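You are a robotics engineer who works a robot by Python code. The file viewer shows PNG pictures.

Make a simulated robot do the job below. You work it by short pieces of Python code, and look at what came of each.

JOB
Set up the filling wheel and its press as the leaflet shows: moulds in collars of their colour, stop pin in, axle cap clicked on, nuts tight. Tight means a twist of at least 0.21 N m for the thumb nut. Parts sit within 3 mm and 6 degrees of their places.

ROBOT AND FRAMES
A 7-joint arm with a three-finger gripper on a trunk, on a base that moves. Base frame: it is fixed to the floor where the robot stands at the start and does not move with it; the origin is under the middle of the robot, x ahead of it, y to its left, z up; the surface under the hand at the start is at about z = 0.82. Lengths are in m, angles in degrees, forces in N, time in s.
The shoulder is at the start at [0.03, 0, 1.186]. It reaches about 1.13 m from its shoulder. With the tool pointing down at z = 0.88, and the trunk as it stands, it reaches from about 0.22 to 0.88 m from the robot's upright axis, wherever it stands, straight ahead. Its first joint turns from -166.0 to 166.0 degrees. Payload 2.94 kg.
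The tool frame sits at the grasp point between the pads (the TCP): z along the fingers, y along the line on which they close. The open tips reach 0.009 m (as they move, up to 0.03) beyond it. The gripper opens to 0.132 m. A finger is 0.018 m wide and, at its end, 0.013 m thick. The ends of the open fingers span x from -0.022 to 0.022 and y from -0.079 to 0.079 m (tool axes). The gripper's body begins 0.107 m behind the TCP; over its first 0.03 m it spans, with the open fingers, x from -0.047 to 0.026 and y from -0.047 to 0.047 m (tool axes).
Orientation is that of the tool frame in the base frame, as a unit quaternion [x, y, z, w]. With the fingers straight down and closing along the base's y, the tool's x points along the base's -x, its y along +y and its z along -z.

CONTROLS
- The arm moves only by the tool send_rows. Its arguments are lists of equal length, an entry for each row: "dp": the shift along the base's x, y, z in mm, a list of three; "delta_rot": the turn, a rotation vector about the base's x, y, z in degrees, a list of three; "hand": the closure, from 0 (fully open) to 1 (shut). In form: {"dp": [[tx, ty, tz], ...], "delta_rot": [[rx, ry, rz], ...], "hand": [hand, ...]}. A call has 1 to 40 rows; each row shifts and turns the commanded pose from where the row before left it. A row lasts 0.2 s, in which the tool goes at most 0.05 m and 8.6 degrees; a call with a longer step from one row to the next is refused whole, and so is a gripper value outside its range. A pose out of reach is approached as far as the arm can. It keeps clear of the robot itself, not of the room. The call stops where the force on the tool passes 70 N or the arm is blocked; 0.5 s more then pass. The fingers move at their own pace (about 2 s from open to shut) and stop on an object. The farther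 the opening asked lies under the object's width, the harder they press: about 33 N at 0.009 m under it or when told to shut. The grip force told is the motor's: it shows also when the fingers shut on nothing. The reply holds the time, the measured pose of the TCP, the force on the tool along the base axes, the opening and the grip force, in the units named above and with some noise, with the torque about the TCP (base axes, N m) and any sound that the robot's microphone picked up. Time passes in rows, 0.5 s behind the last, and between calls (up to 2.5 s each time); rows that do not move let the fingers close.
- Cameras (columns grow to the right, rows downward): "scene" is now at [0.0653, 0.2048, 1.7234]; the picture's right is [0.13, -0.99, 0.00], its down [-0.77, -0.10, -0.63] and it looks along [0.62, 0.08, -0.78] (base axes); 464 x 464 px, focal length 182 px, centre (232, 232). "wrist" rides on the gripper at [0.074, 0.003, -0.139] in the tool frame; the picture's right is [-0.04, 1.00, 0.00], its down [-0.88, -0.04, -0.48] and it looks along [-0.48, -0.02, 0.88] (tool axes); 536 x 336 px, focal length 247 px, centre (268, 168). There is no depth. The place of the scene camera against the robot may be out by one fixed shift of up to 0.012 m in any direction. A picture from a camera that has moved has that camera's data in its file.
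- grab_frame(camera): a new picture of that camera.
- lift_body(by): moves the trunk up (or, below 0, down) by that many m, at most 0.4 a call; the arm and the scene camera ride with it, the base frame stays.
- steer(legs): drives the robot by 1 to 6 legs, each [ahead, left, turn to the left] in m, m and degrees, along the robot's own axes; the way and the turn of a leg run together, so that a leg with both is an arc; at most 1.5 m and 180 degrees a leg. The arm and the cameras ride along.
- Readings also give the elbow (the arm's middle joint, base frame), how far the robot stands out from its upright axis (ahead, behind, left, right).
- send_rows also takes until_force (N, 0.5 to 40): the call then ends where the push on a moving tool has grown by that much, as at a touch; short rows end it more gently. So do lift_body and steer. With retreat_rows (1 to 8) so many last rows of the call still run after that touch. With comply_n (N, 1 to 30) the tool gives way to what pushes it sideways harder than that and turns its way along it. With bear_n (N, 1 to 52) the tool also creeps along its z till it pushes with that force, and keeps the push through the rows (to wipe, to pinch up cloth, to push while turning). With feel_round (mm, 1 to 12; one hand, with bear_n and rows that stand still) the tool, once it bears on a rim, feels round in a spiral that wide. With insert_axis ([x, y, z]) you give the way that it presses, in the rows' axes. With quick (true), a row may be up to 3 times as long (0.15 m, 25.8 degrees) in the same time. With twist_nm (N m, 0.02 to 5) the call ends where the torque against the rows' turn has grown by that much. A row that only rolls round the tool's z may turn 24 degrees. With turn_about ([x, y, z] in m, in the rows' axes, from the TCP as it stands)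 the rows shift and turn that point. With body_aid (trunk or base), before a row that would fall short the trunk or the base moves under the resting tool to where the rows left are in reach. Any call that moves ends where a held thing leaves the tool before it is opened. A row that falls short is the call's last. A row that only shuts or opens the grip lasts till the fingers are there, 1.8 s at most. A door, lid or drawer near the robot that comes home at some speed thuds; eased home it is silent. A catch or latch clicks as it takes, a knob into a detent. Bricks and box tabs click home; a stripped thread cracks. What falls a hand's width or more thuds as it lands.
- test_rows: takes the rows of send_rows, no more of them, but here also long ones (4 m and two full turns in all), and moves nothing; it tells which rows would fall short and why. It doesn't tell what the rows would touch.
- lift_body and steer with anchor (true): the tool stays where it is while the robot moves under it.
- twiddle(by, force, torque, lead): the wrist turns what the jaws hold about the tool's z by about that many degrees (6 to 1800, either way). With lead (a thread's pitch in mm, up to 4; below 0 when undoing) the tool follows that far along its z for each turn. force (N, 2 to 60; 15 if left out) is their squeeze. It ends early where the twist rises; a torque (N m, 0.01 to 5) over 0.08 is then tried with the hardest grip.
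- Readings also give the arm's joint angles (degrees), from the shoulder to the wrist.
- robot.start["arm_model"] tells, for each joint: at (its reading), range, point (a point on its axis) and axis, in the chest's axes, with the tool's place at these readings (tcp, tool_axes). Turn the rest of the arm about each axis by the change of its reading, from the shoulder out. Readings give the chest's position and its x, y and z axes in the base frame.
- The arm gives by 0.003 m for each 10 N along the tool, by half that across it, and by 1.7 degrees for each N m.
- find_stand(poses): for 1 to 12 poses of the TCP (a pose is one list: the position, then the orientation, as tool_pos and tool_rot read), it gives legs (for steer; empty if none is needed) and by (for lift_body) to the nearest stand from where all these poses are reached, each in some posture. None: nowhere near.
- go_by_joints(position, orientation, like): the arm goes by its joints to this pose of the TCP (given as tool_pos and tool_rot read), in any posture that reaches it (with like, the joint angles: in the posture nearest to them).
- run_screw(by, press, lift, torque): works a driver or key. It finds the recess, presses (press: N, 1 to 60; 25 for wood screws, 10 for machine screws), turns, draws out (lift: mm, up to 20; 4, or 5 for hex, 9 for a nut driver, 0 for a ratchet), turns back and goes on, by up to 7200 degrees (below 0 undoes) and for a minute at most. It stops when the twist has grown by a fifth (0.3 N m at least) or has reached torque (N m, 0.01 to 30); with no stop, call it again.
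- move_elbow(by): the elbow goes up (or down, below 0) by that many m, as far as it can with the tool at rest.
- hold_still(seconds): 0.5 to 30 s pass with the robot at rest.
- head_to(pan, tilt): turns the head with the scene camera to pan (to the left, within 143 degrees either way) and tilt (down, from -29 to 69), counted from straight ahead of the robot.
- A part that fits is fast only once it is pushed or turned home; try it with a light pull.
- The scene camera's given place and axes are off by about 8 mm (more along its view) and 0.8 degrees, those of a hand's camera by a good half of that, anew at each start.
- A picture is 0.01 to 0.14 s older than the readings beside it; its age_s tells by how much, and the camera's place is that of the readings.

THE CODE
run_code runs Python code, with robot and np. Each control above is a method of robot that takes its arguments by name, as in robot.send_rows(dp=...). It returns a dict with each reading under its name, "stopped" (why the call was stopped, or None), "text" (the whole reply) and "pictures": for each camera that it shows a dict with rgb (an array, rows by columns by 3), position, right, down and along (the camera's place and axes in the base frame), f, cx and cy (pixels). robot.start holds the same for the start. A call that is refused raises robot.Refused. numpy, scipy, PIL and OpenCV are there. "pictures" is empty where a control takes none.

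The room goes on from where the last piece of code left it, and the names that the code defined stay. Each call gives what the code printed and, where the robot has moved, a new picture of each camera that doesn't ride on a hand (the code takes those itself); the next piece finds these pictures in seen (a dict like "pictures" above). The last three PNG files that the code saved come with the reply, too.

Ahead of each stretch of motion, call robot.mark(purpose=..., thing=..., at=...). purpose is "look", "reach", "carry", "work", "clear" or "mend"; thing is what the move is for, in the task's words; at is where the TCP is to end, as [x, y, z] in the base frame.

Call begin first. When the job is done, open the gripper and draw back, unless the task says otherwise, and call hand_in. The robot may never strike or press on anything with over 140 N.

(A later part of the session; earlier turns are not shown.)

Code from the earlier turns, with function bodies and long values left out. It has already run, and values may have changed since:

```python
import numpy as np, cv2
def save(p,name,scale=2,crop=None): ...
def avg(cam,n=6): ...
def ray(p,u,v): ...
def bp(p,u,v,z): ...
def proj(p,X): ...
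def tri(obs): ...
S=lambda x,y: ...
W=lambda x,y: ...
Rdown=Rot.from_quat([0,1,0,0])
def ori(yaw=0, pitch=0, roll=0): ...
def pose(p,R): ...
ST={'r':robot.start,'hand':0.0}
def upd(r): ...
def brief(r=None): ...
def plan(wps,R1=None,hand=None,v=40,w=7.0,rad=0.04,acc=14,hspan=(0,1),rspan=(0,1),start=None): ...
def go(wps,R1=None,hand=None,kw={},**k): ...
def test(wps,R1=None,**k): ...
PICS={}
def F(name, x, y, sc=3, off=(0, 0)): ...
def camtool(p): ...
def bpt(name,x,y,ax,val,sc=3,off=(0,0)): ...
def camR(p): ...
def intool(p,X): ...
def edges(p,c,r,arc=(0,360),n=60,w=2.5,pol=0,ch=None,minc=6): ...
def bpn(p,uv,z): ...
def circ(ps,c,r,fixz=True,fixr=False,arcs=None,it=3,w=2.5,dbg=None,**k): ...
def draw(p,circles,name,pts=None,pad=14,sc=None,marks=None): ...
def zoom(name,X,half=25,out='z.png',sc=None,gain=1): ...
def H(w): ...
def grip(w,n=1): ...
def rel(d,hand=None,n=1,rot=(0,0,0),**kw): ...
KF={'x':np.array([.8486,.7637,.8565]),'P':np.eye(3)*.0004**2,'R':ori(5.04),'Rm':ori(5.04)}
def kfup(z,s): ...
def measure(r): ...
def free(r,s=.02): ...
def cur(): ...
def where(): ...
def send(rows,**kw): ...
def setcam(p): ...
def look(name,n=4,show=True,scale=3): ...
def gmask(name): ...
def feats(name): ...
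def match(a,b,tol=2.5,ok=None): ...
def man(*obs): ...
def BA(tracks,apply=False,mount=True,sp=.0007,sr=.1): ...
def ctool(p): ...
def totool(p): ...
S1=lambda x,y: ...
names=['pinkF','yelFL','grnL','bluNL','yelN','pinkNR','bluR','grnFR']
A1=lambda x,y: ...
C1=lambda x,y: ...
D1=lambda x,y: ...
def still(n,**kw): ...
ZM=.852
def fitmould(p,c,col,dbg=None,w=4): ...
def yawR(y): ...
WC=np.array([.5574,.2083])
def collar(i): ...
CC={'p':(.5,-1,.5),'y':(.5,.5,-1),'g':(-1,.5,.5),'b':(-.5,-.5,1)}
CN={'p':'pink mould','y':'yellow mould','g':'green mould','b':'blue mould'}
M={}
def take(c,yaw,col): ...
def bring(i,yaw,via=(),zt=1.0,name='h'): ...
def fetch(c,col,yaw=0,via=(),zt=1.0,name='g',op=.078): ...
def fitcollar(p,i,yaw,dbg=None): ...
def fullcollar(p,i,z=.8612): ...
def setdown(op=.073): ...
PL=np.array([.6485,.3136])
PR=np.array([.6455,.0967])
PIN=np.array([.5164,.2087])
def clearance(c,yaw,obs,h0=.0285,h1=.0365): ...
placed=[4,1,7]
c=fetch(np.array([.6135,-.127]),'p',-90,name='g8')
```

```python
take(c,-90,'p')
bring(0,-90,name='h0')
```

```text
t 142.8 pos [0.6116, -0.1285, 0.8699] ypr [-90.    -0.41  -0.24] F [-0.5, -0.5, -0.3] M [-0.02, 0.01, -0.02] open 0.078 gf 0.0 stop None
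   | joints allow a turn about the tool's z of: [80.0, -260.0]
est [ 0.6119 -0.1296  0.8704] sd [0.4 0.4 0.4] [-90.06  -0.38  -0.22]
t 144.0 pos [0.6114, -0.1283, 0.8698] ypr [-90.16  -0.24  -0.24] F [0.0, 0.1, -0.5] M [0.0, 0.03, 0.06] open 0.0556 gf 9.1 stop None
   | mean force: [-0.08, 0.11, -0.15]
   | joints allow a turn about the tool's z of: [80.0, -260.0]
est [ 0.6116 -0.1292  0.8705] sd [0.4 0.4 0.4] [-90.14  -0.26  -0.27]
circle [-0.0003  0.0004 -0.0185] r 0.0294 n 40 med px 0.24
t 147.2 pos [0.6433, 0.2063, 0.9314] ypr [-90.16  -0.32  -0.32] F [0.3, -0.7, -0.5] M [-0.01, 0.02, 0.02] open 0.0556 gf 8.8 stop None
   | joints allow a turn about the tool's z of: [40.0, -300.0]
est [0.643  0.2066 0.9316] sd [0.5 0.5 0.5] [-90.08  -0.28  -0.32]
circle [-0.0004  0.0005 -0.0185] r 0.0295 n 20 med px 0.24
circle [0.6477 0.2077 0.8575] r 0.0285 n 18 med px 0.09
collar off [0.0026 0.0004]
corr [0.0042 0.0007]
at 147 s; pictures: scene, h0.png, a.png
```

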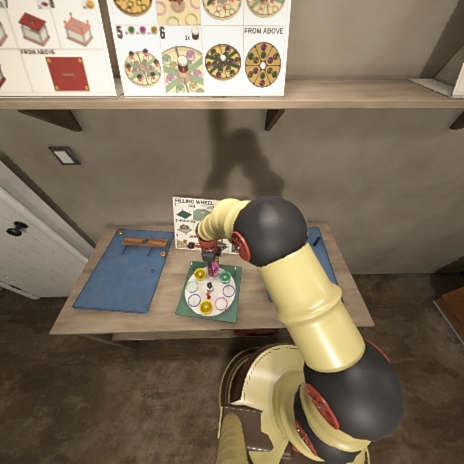

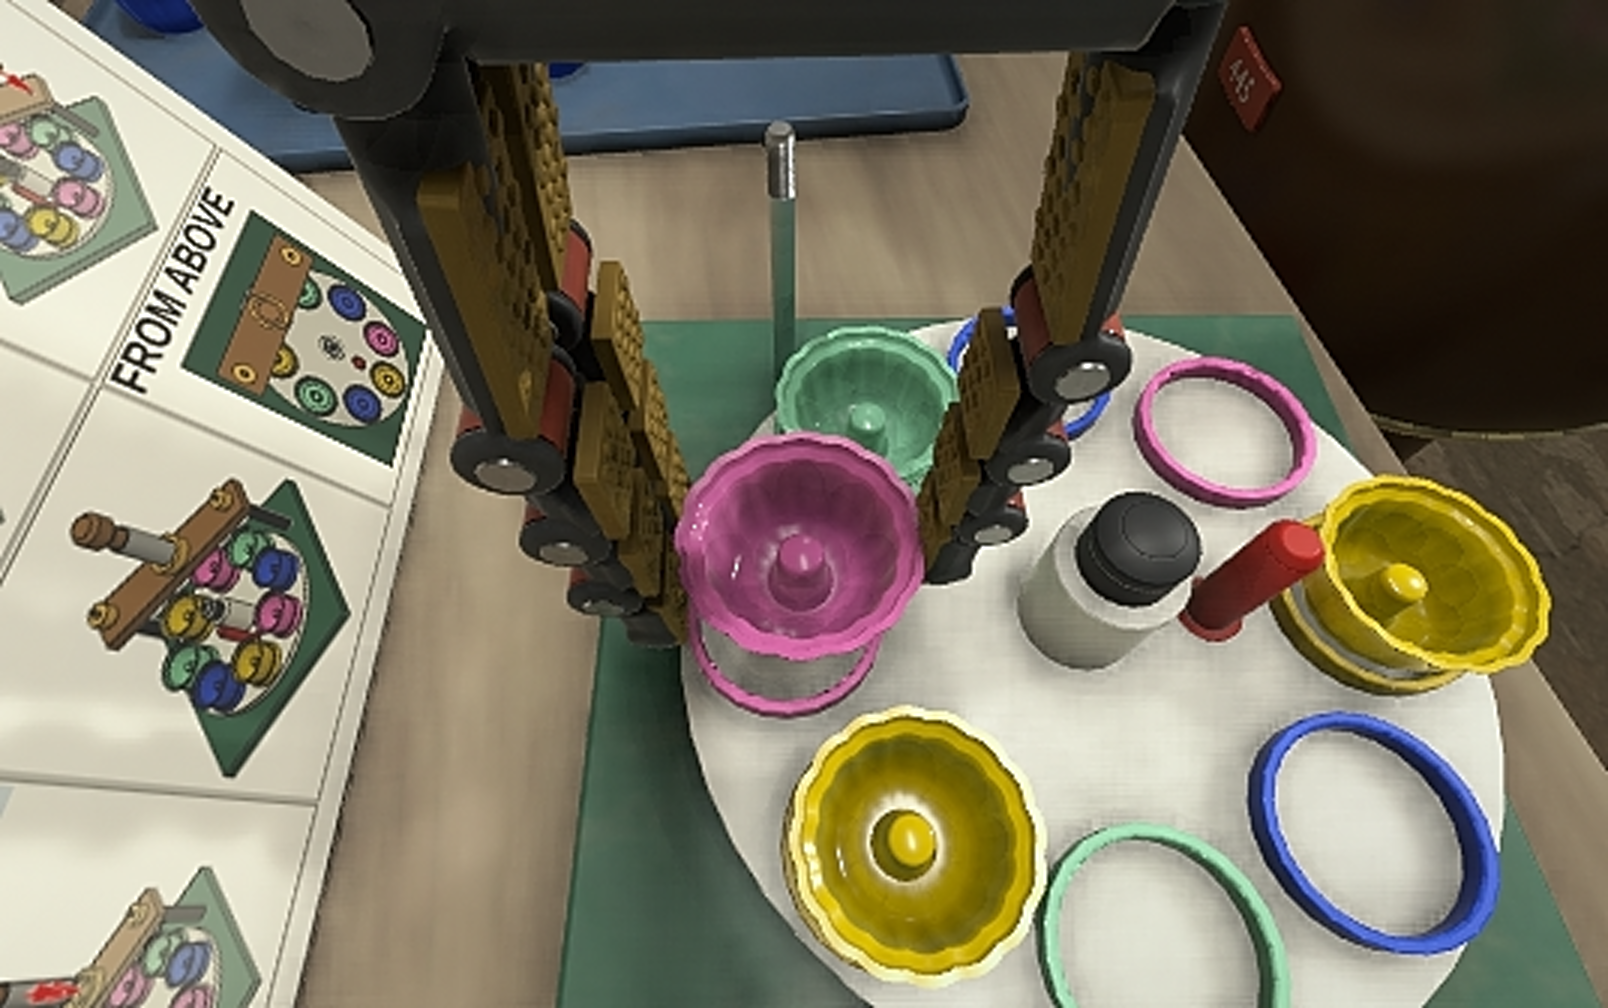

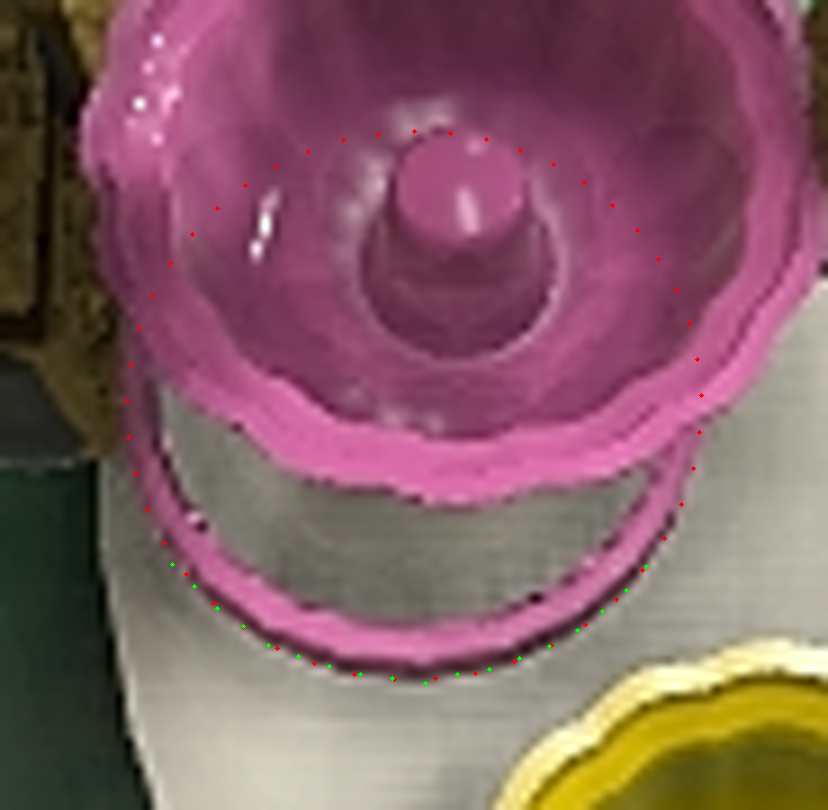

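```python
p=PICS['h0']
a,_=circ(p,[*collar(1),.8835],.0297,w=4,pol=-1,ch=(1,0,0),arcs=[(-60,60),(220,300)]);print(a[:2]-collar(1))
print('knob',bp(*F('h0',910,838),.878)[:2]-collar(1),'knob base',bp(*F('h0',905,844),.861)[:2]-collar(1))
print('cap',bp(*F('h0',1147,530),.909)[:2]-WC)
for i in (2,3,5):
    ch=CC[names[i][0]];c_,_=circ(p,[*collar(i),.8612],.029,w=2.5,pol=-1,ch=ch);print(i,c_[:2]-collar(i))
print('knob tri',*tri([F('s1',422,388,6,(196,123)),F('h7',425,982),F('h0',910,838)]))
M['t']=M['t']+[-.0004,0]
setdown(.072)
```

```text
circle [0.6191 0.2698 0.8835] r 0.0293 n 33 med px 0.32
[-0.0011  0.0002]
knob [0.0002 0.0001] knob base [-0.0008  0.0002]
cap [ 0.0024 -0.0016]
circle [0.5597 0.2963 0.8612] r 0.0290 n 41 med px 0.15
2 [0.0012 0.0003]
circle [0.4967 0.2707 0.8612] r 0.0288 n 60 med px 0.10
3 [ 0.0005 -0.0004]
circle [0.4956 0.1452 0.8612] r 0.0291 n 60 med px 0.13
5 [ 0.001  -0.0019]
knob tri [0.6185 0.2699 0.8698] [array([-2.2, -0.4]), array([ 0.5, -0.9]), array([-1.1, -1.3])]
t 148.9 pos [0.6489, 0.2055, 0.8999] ypr [-90.16  -0.24  -0.24] F [0.6, -0.9, 1.4] M [-0.03, 0.01, 0.02] open 0.0556 gf 8.4 stop None
   | joints allow a turn about the tool's z of: [40.0, -300.0]
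est [0.6474 0.2069 0.8998] sd [0.4 0.4 0.4] [-90.13  -0.19  -0.27]
a.png sc 6 off (196, 123)
t 149.9 pos [0.6482, 0.2056, 0.8994] ypr [-90.    -0.32   0.16] F [-0.1, -0.1, 0.6] M [0.0, 0.03, 0.0] open 0.0721 gf 0.1 stop None
   | mean force: [-0.1, -0.22, 0.48]
   | joints allow a turn about the tool's z of: [40.0, -300.0]
est [0.6477 0.2065 0.8997] sd [0.4 0.4 0.4] [-90.03  -0.29   0.19]
b.png sc 6 off (196, 123)
at 150 s; pictures: scene, a.png, b.png
```

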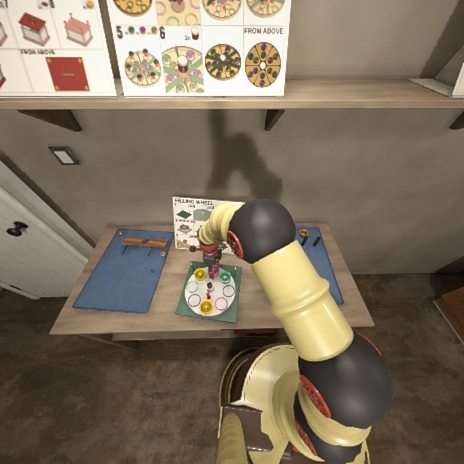

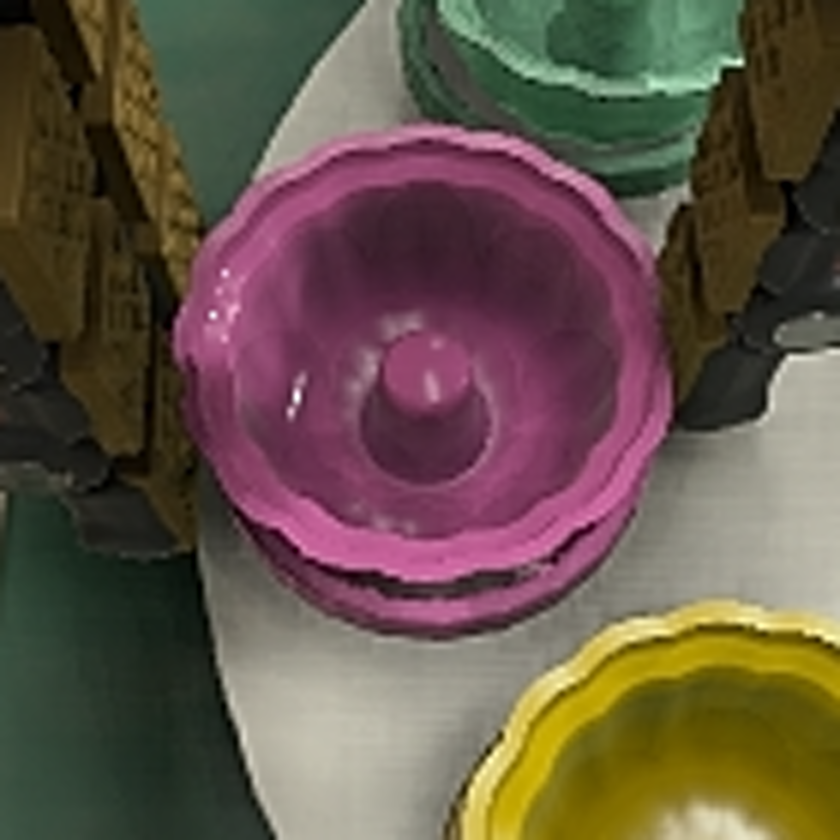

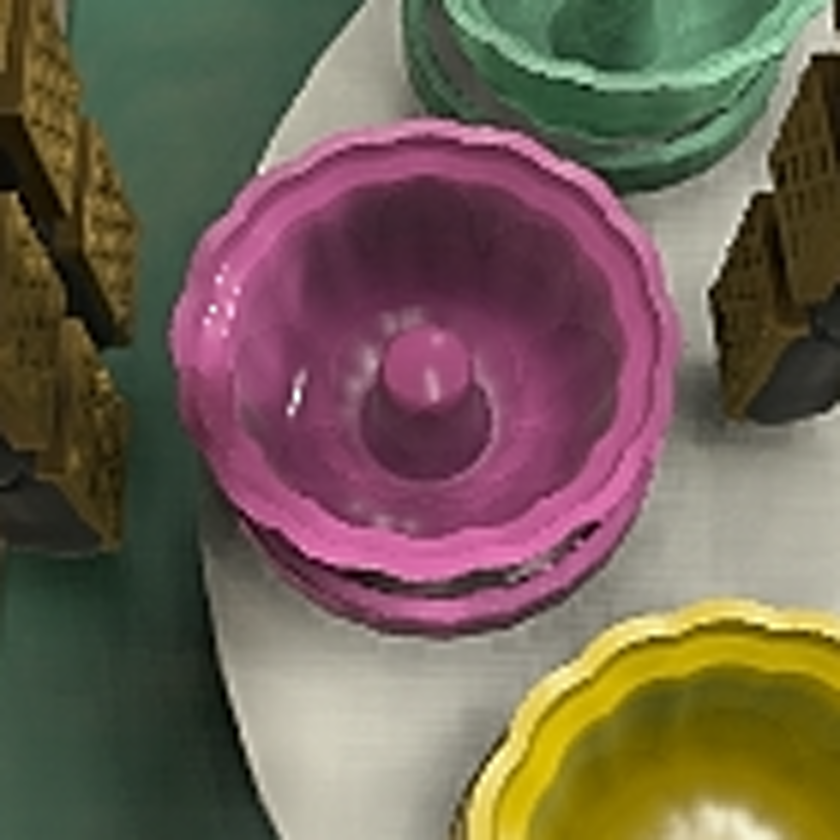

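```python
for n in('h0','s0'):
    p=PICS[n]
    a,_=circ(p,[*collar(1),.8835],.0294,w=4,pol=-1,ch=(1,0,0),arcs=[(-40,40),(220,320)]);
    b,_=circ(p,[*collar(2),.8612],.029,w=2.5,pol=-1,ch=CC['g'])
    c_,_=circ(p,[*collar(3),.8612],.029,w=2.5,pol=-1,ch=CC['b'])
    d=fitcollar(p,0,-90)
    est=(b[:2]-collar(2)+d-collar(0))/2
    print(n,'mould off',a[:2]-collar(1)-est)
    draw(p,[(np.r_[collar(1)+est,.8575],.0285),(a,.0294)],n+'z.png')
```

```text
circle [0.6191 0.2694 0.8835] r 0.0291 n 29 med px 0.34
circle [0.5597 0.2963 0.8612] r 0.0290 n 41 med px 0.15
circle [0.4967 0.2707 0.8612] r 0.0288 n 60 med px 0.10
circle [0.6477 0.2077 0.8575] r 0.0285 n 18 med px 0.09
collar off [0.0026 0.0004]
h0 mould off [-0.003  -0.0006]
circle [0.6188 0.2689 0.8835] r 0.0286 n 29 med px 0.19
circle [0.5587 0.2959 0.8612] r 0.0288 n 39 med px 0.08
circle [0.4958 0.2704 0.8612] r 0.0288 n 46 med px 0.08
circle [0.647  0.2076 0.8575] r 0.0285 n 18 med px 0.09
collar off [0.0019 0.0004]
s0 mould off [-0.0025 -0.0008]
at 150 s; pictures: h0z.png, s0z.png
```

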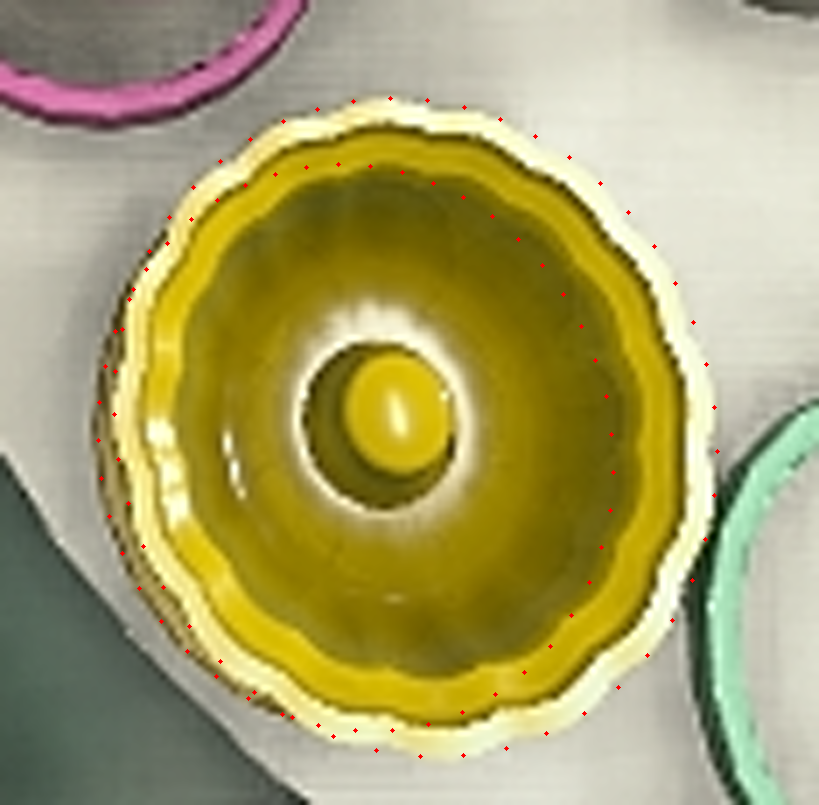

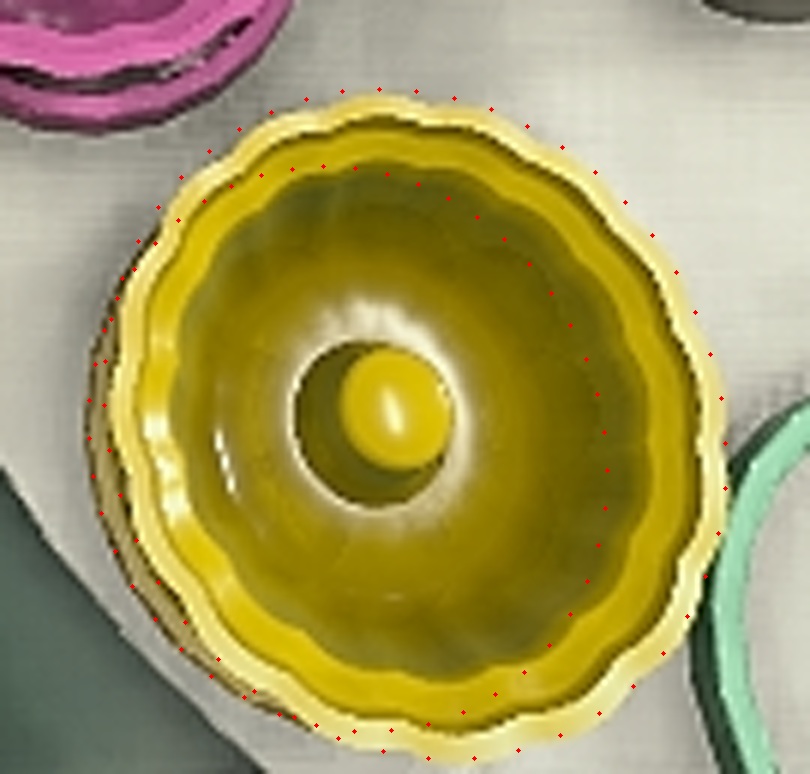

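```python
obs=[(collar(j),.0305) for j in (0,4,7)]+[(WC,.018),(PIN,.007),(PL,.004),(PR,.004)]
print({y:round(clearance(collar(1),y,obs)*1000) for y in range(-105,-60,5)})
t=np.array([.6213,.2698])
robot.mark(purpose='mend',thing='yellow mould',at=[t[0],t[1],.90])
x=KF['x']
r=go([[x[0],x[1],.945],[*t,.945],[*t,.922]],ori(-85),v=30,rad=.02)
p=look('m1')
a,_=circ(p,[*collar(1),.881],.0294,w=4,pol=-1,ch=CC['y'],dbg='a.png')
cl=fitcollar(p,1,-85);print(a[:2]-cl,cl-KF['x'][:2])
```

```text
{-105: -3, -100: 1, -95: 3, -90: 6, -85: 9, -80: 8, -75: 5, -70: 2, -65: -2}
t 151.8 pos [0.6215, 0.269, 0.9197] ypr [-85.06  -0.08  -0.08] F [-0.2, 0.1, 0.3] M [0.01, 0.0, -0.02] open 0.0721 gf 0.0 stop None
   | joints allow a turn about the tool's z of: [40.0, -300.0]
est [0.6212 0.2697 0.9212] sd [0.4 0.4 0.4] [-85.02  -0.11  -0.09]
circle [0.618  0.2686 0.881 ] r 0.0296 n 60 med px 0.26
circle [0.621  0.2703 0.8575] r 0.0285 n 18 med px 0.18
collar off [0.0009 0.0007]
[-0.0031 -0.0017] [-0.0002  0.0005]
at 152 s; pictures: scene, m1.png, a.png
```

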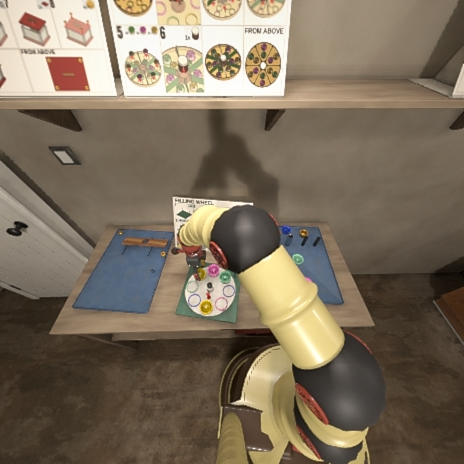

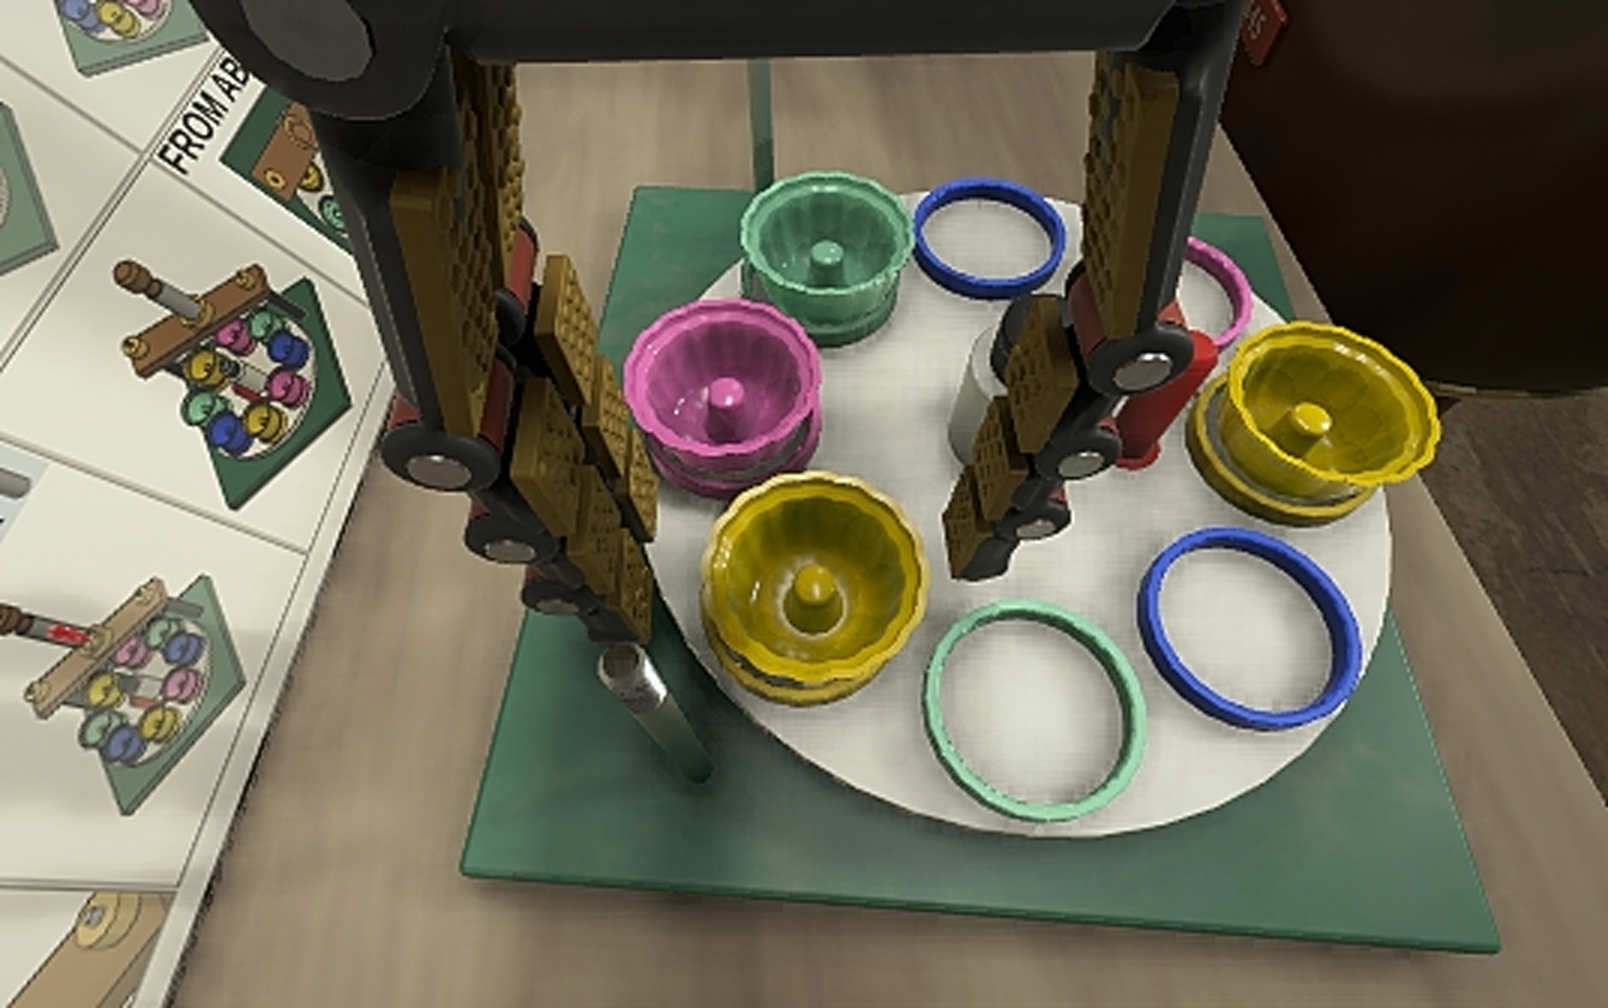

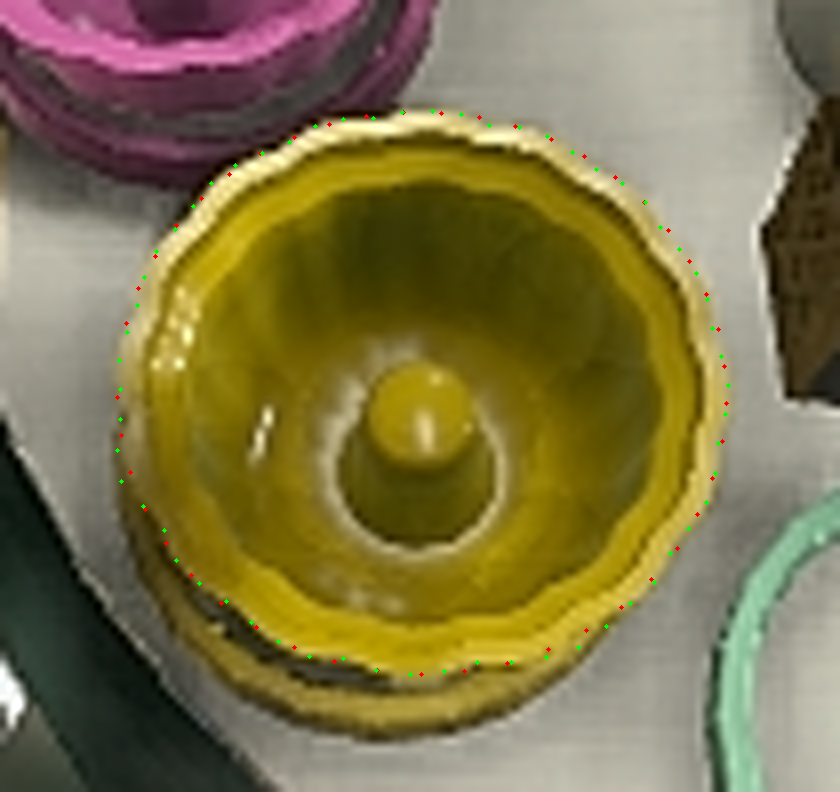

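```python
t=cl-yawR(-85).apply([0,.0007,0])[:2]
r=go([[t[0],t[1]-.0005,.900]],v=12,kw=dict(until_force=4))
r=grip(.054,2)
r=send(dict(dp=[[0,.8,0],[0,0,0]],delta_rot=[[0,0,0]]*2,hand=[ST['hand'],H(.071)]))
p=look('m2',show=False)
a,_=circ(p,[*collar(1),.882],.0294,w=4,pol=-1,ch=CC['y'],arcs=[(-150,-20)],fixr=True,dbg='a.png')
cl=fitcollar(p,1,-85);print(a[:2]-cl)
```

```text
t 153.1 pos [0.6205, 0.2696, 0.8987] ypr [-85.06  -0.08  -0.08] F [0.4, -0.1, -0.2] M [-0.02, 0.0, -0.01] open 0.0721 gf 0.0 stop None
   | joints allow a turn about the tool's z of: [40.0, -300.0]
est [0.6204 0.2699 0.8997] sd [0.4 0.4 0.4] [-85.05  -0.07  -0.07]
t 154.3 pos [0.6207, 0.2695, 0.8989] ypr [-85.06  -0.08  -0.08] F [0.1, -0.3, -0.6] M [0.02, -0.01, 0.05] open 0.0554 gf 4.4 stop None
   | mean force: [0.03, -0.04, -0.01]
   | joints allow a turn about the tool's z of: [40.0, -300.0]
est [0.6205 0.2699 0.8996] sd [0.4 0.4 0.4] [-85.05  -0.09  -0.1 ]
t 155.2 pos [0.6214, 0.2687, 0.9005] ypr [-85.06  -0.23  -0.25] F [-0.2, 0.3, 0.8] M [0.02, 0.01, -0.02] open 0.0712 gf 0.0 stop None
   | joints allow a turn about the tool's z of: [40.0, -300.0]
est [0.6205 0.2703 0.9   ] sd [0.3 0.3 0.3] [-85.05  -0.22  -0.2 ]
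circle [0.6209 0.2716 0.882 ] r 0.0294 n 21 med px 0.31
circle [0.621  0.271  0.8575] r 0.0285 n 16 med px 0.25
collar off [0.0008 0.0014]
[-0.      0.0006]
at 155 s; pictures: scene, a.png
```

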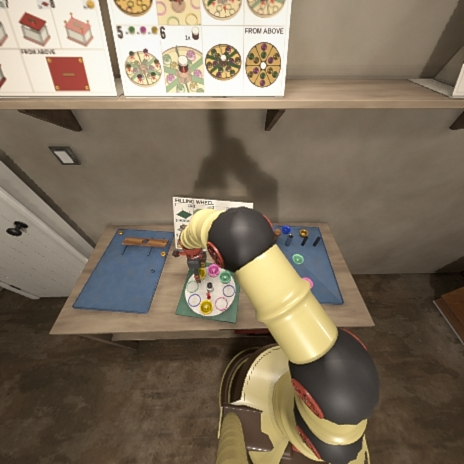

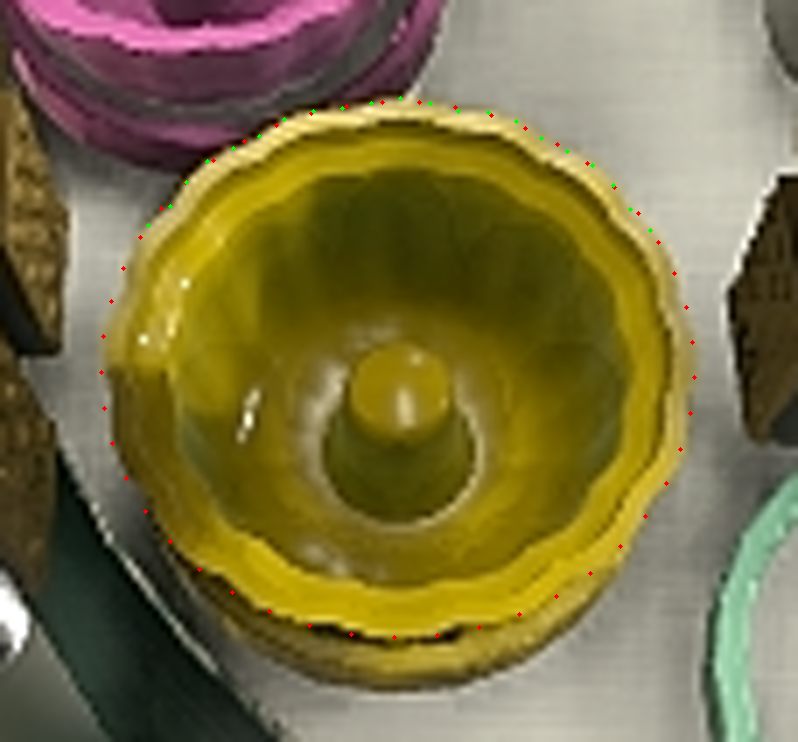

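```python
c=fetch(np.array([.644,-.2597]),'p',-90,name='g9')
assert np.linalg.norm(c[:2]-[.644,-.2597])<.005
take(c,-90,'p')
bring(5,-90,name='h5')
```

```text
t 159.9 pos [0.6446, -0.2606, 0.9154] ypr [-89.84  -0.16  -0.16] F [-0.3, -0.5, 0.3] M [0.0, 0.01, 0.03] open 0.0778 gf 0.1 stop None
   | joints allow a turn about the tool's z of: [90.0, -240.0]
est [ 0.6445 -0.2602  0.9154] sd [0.5 0.5 0.5] [-89.76  -0.23  -0.12]
circle [ 0.6444 -0.2605  0.852 ] r 0.0295 n 60 med px 0.22
moved [ 0.0004 -0.0008]
t 161.1 pos [0.6417, -0.2604, 0.8676] ypr [-89.84  -0.24  -0.24] F [0.4, 0.5, 0.1] M [0.0, 0.0, 0.02] open 0.0778 gf 0.0 stop None
   | joints allow a turn about the tool's z of: [90.0, -240.0]
est [ 0.6428 -0.2607  0.8691] sd [0.4 0.4 0.4] [-89.75  -0.21  -0.21]
t 162.5 pos [0.643, -0.2618, 0.8689] ypr [-90.16  -0.08  -0.41] F [-0.8, -0.4, 0.2] M [-0.02, -0.02, 0.0] open 0.0562 gf 9.9 stop None
   | mean force: [-0.21, 0.04, 0.31]
   | joints allow a turn about the tool's z of: [90.0, -240.0]
est [ 0.6427 -0.2609  0.8692] sd [0.4 0.4 0.4] [-90.19  -0.09  -0.28]
circle [-0.0008  0.0001 -0.0172] r 0.0294 n 40 med px 0.33
t 166.1 pos [0.4939, 0.1454, 0.9327] ypr [-90.16  -0.24  -0.4 ] F [-1.0, 0.7, 0.6] M [0.03, 0.01, -0.01] open 0.0562 gf 9.1 stop None
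   | joints allow a turn about the tool's z of: [30.0, -300.0]
est [0.4939 0.1459 0.9326] sd [0.5 0.5 0.5] [-90.18  -0.28  -0.3 ]
circle [-0.001   0.0005 -0.0172] r 0.0295 n 20 med px 0.28
circle [0.4945 0.1449 0.8575] r 0.0285 n 18 med px 0.09
collar off [-0.0001 -0.0022]
corr [ 0.0004 -0.0019]
at 166 s; pictures: scene, g9.png, h5.png, a.png
```

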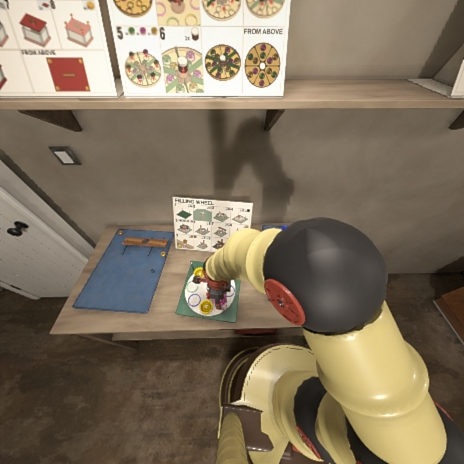

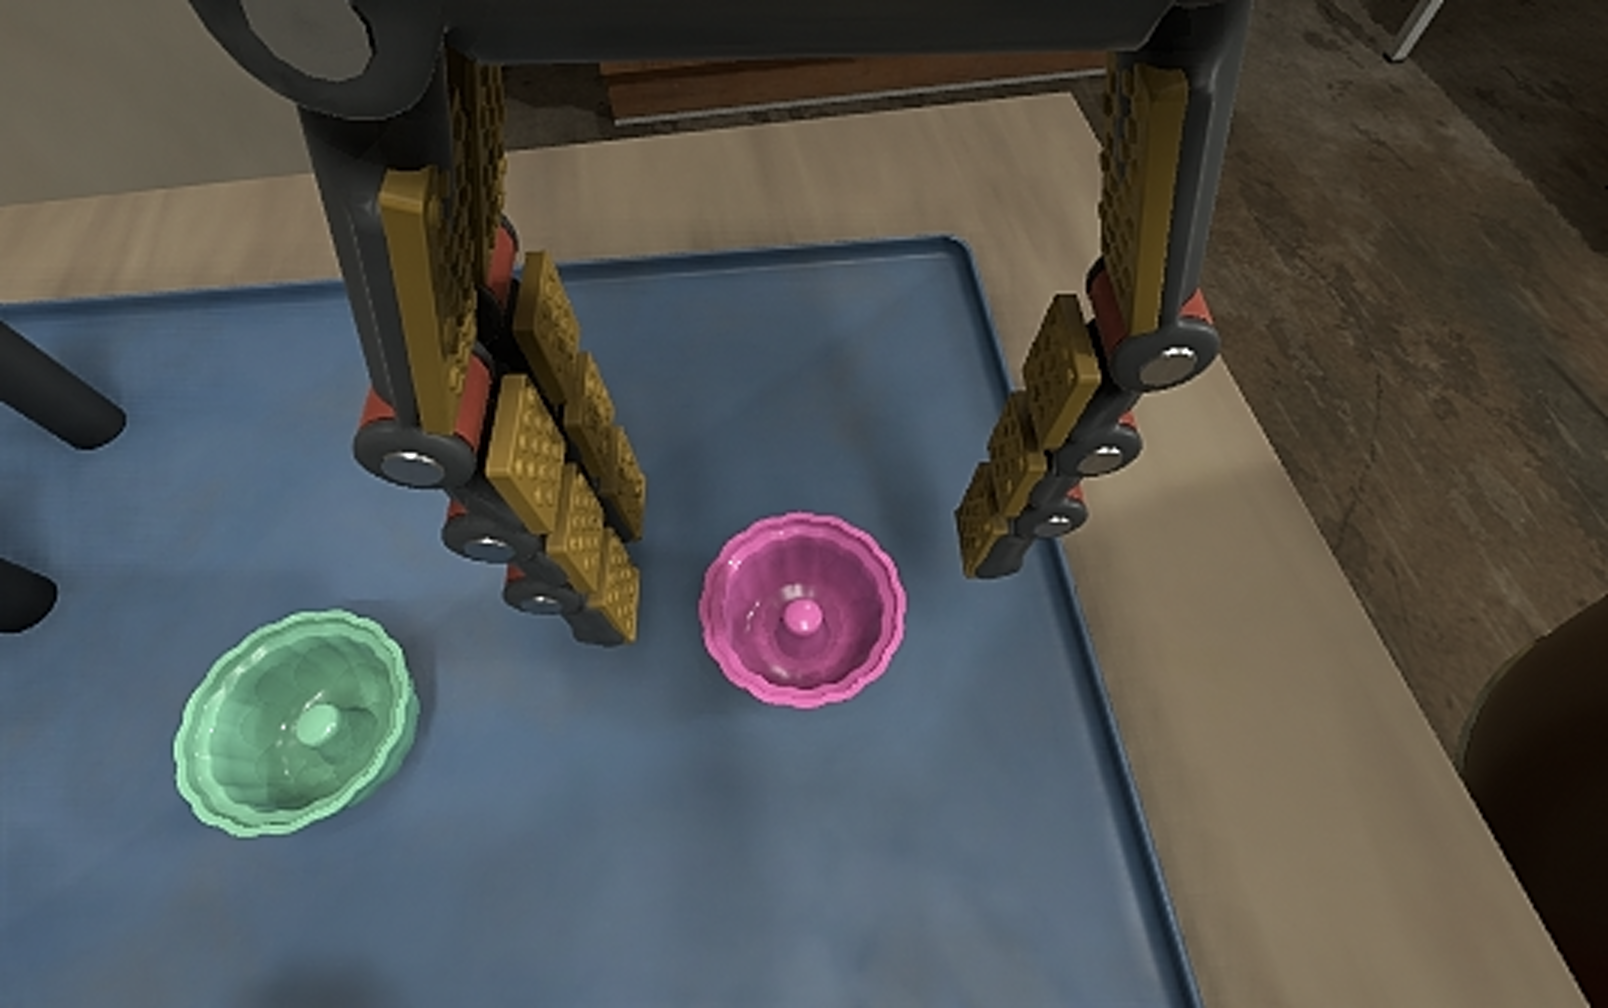

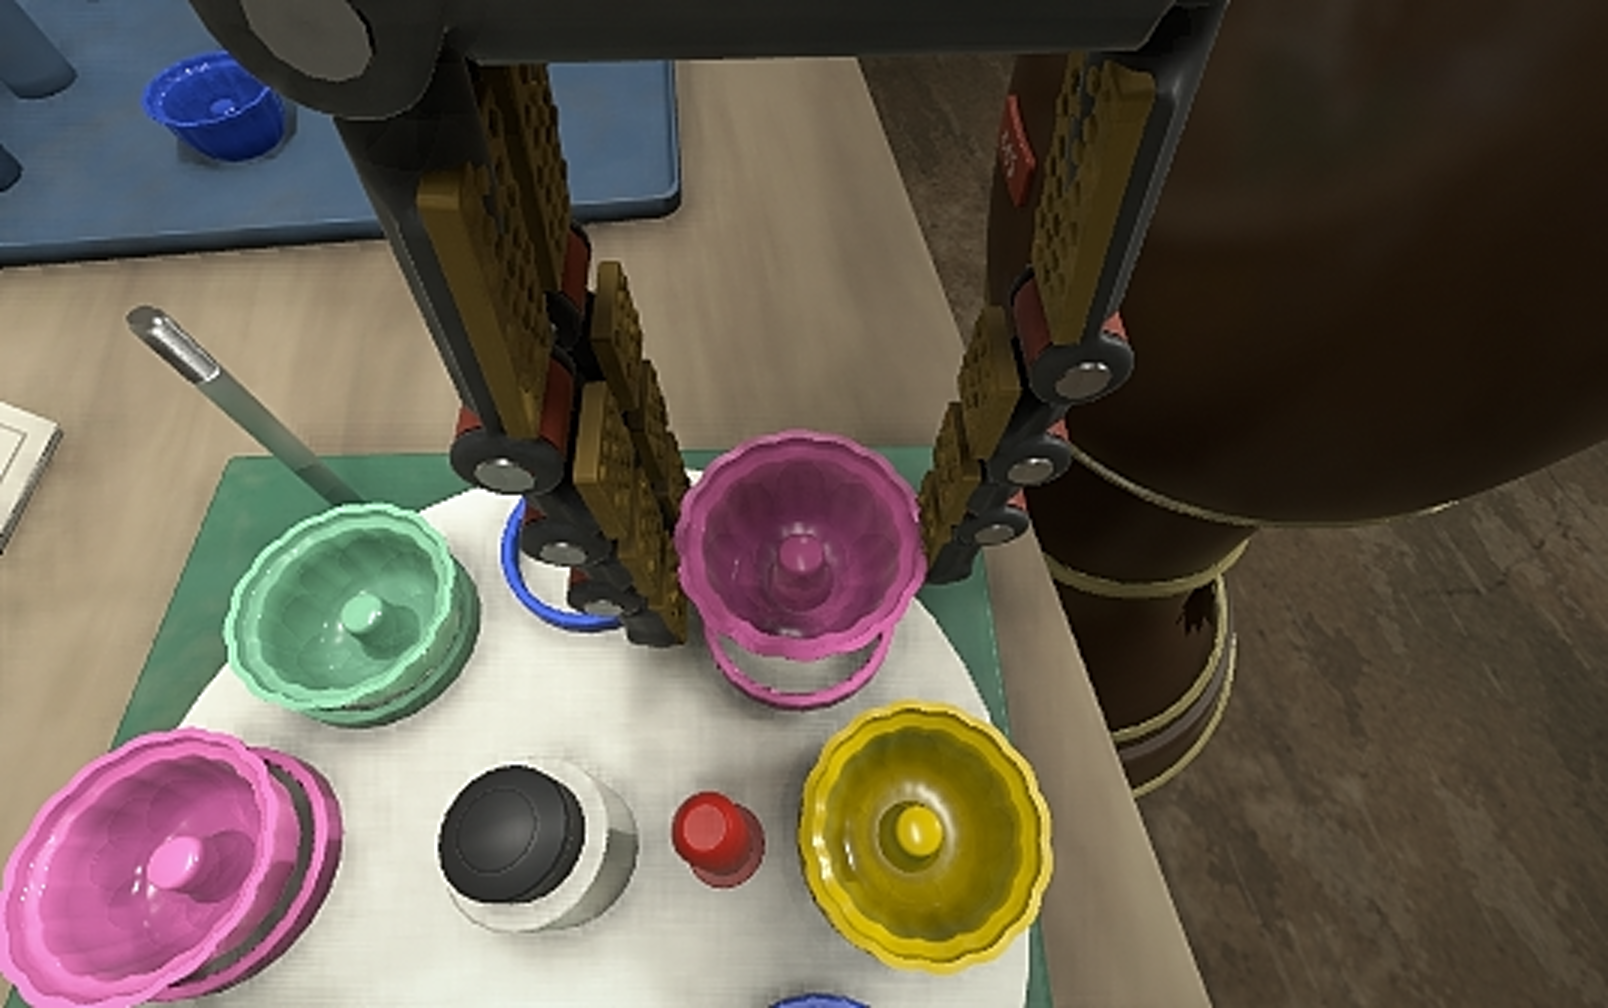

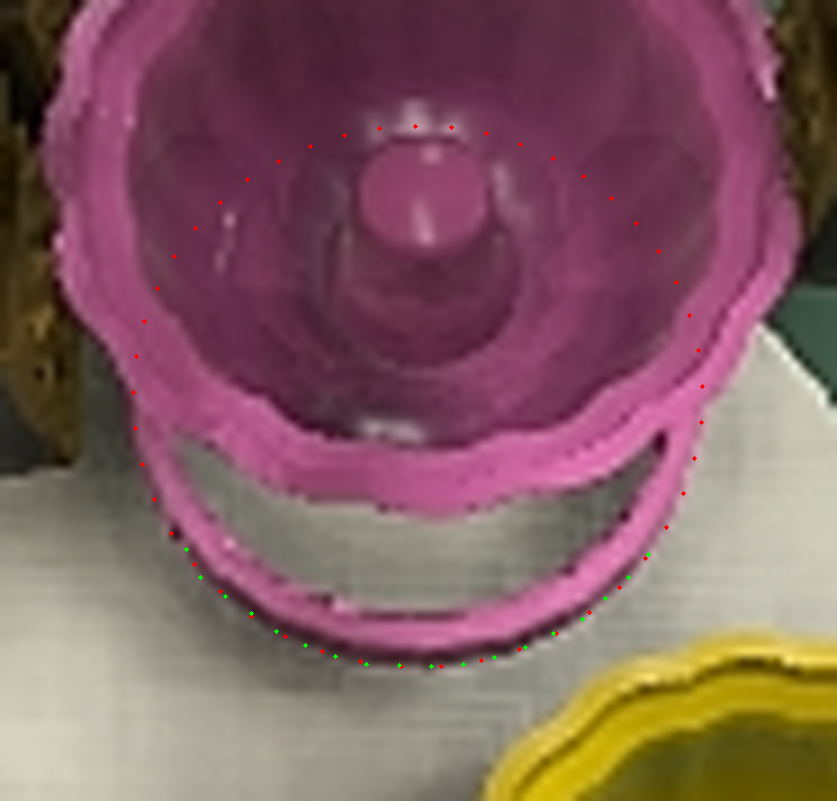

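```python
def setdown(op=.072):
    t=M['t'];zf=.852+M['dz']+.0295;yaw=M['yaw'];i=M['i']
    assert np.linalg.norm(t-KF['x'][:2])<.006
    r=go([[*t,.919],[*t,zf]],v=10,rad=.005,kw=dict(until_force=4))
    if r['stopped'] and KF['x'][2]>zf+.003: raise RuntimeError('stopped early')
    p=look('u%d'%i,show=False)
    m=(M['m']+M['m2'])/2;mc=(p['t']+(p['R']*Rdown.inv()).apply(m))[:2]
    e=fitcollar(p,i,yaw,'a.png')-mc;print('collar - mould',e)
    robot.mark(purpose='clear',thing=CN[M['col']],at=[t[0],t[1],1.0])
    if .0012<np.linalg.norm(e)<.004:
        r=send(dict(dp=[[e[0]*900,e[1]*900,0],[0,0,0],[0,0,0]],delta_rot=[[0,0,0]]*3,hand=[ST['hand'],ST['hand'],H(op)]))
    else: r=grip(op)
    p=look('s%d'%i,show=False);zoom('s%d'%i,(800,580),70,'b.png')
p=PICS['h5'];a,_=circ(p,[*collar(4),.8825],.0294,w=4,pol=-1,ch=CC['y']);print('yelN',a[:2]-collar(4))
setdown()
c,_=fitmould(PICS['g7'],bp(*F('g7',465,778),ZM),'g',w=6)
c=fetch(c,'g',-25,name='g10')
```

```text
circle [0.468  0.2069 0.8825] r 0.0291 n 60 med px 0.27
yelN [-0.0017 -0.0025]
t 168.5 pos [0.4951, 0.1426, 0.8984] ypr [-90.16  -0.08  -0.41] F [-0.5, 0.3, 1.1] M [0.01, 0.01, 0.01] open 0.0562 gf 9.3 stop None
   | joints allow a turn about the tool's z of: [40.0, -300.0]
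est [0.4946 0.1436 0.8987] sd [0.4 0.4 0.4] [-90.13  -0.15  -0.35]
circle [0.4938 0.1451 0.8575] r 0.0285 n 17 med px 0.14
collar off [-0.0008 -0.0019]
collar - mould [-0.001   0.0007]
t 169.8 pos [0.4942, 0.1444, 0.8979] ypr [-89.67  -0.32  -0.33] F [0.6, -0.1, 0.4] M [0.0, 0.0, 0.03] open 0.0723 gf 0.0 stop None
   | mean force: [-0.11, 0.26, 0.56]
   | joints allow a turn about the tool's z of: [40.0, -300.0]
est [0.4937 0.1442 0.8986] sd [0.4 0.4 0.4] [-89.68  -0.3   -0.32]
b.png sc 6 off (196, 123)
circle [ 0.7807 -0.2333  0.852 ] r 0.0295 n 60 med px 0.21
t 174.2 pos [0.7814, -0.2332, 0.9145] ypr [-24.96  -0.09   0.14] F [-0.1, -0.1, -1.0] M [0.01, 0.03, -0.01] open 0.0781 gf 0.0 stop None
   | joints allow a turn about the tool's z of: [150.0, -180.0]
est [ 0.781  -0.2326  0.915 ] sd [0.5 0.5 0.5] [-24.95  -0.03   0.14]
circle [ 0.7812 -0.2323  0.852 ] r 0.0295 n 60 med px 0.24
moved [0.0005 0.001 ]
at 174 s; pictures: scene, a.png, b.png, g10.png
```

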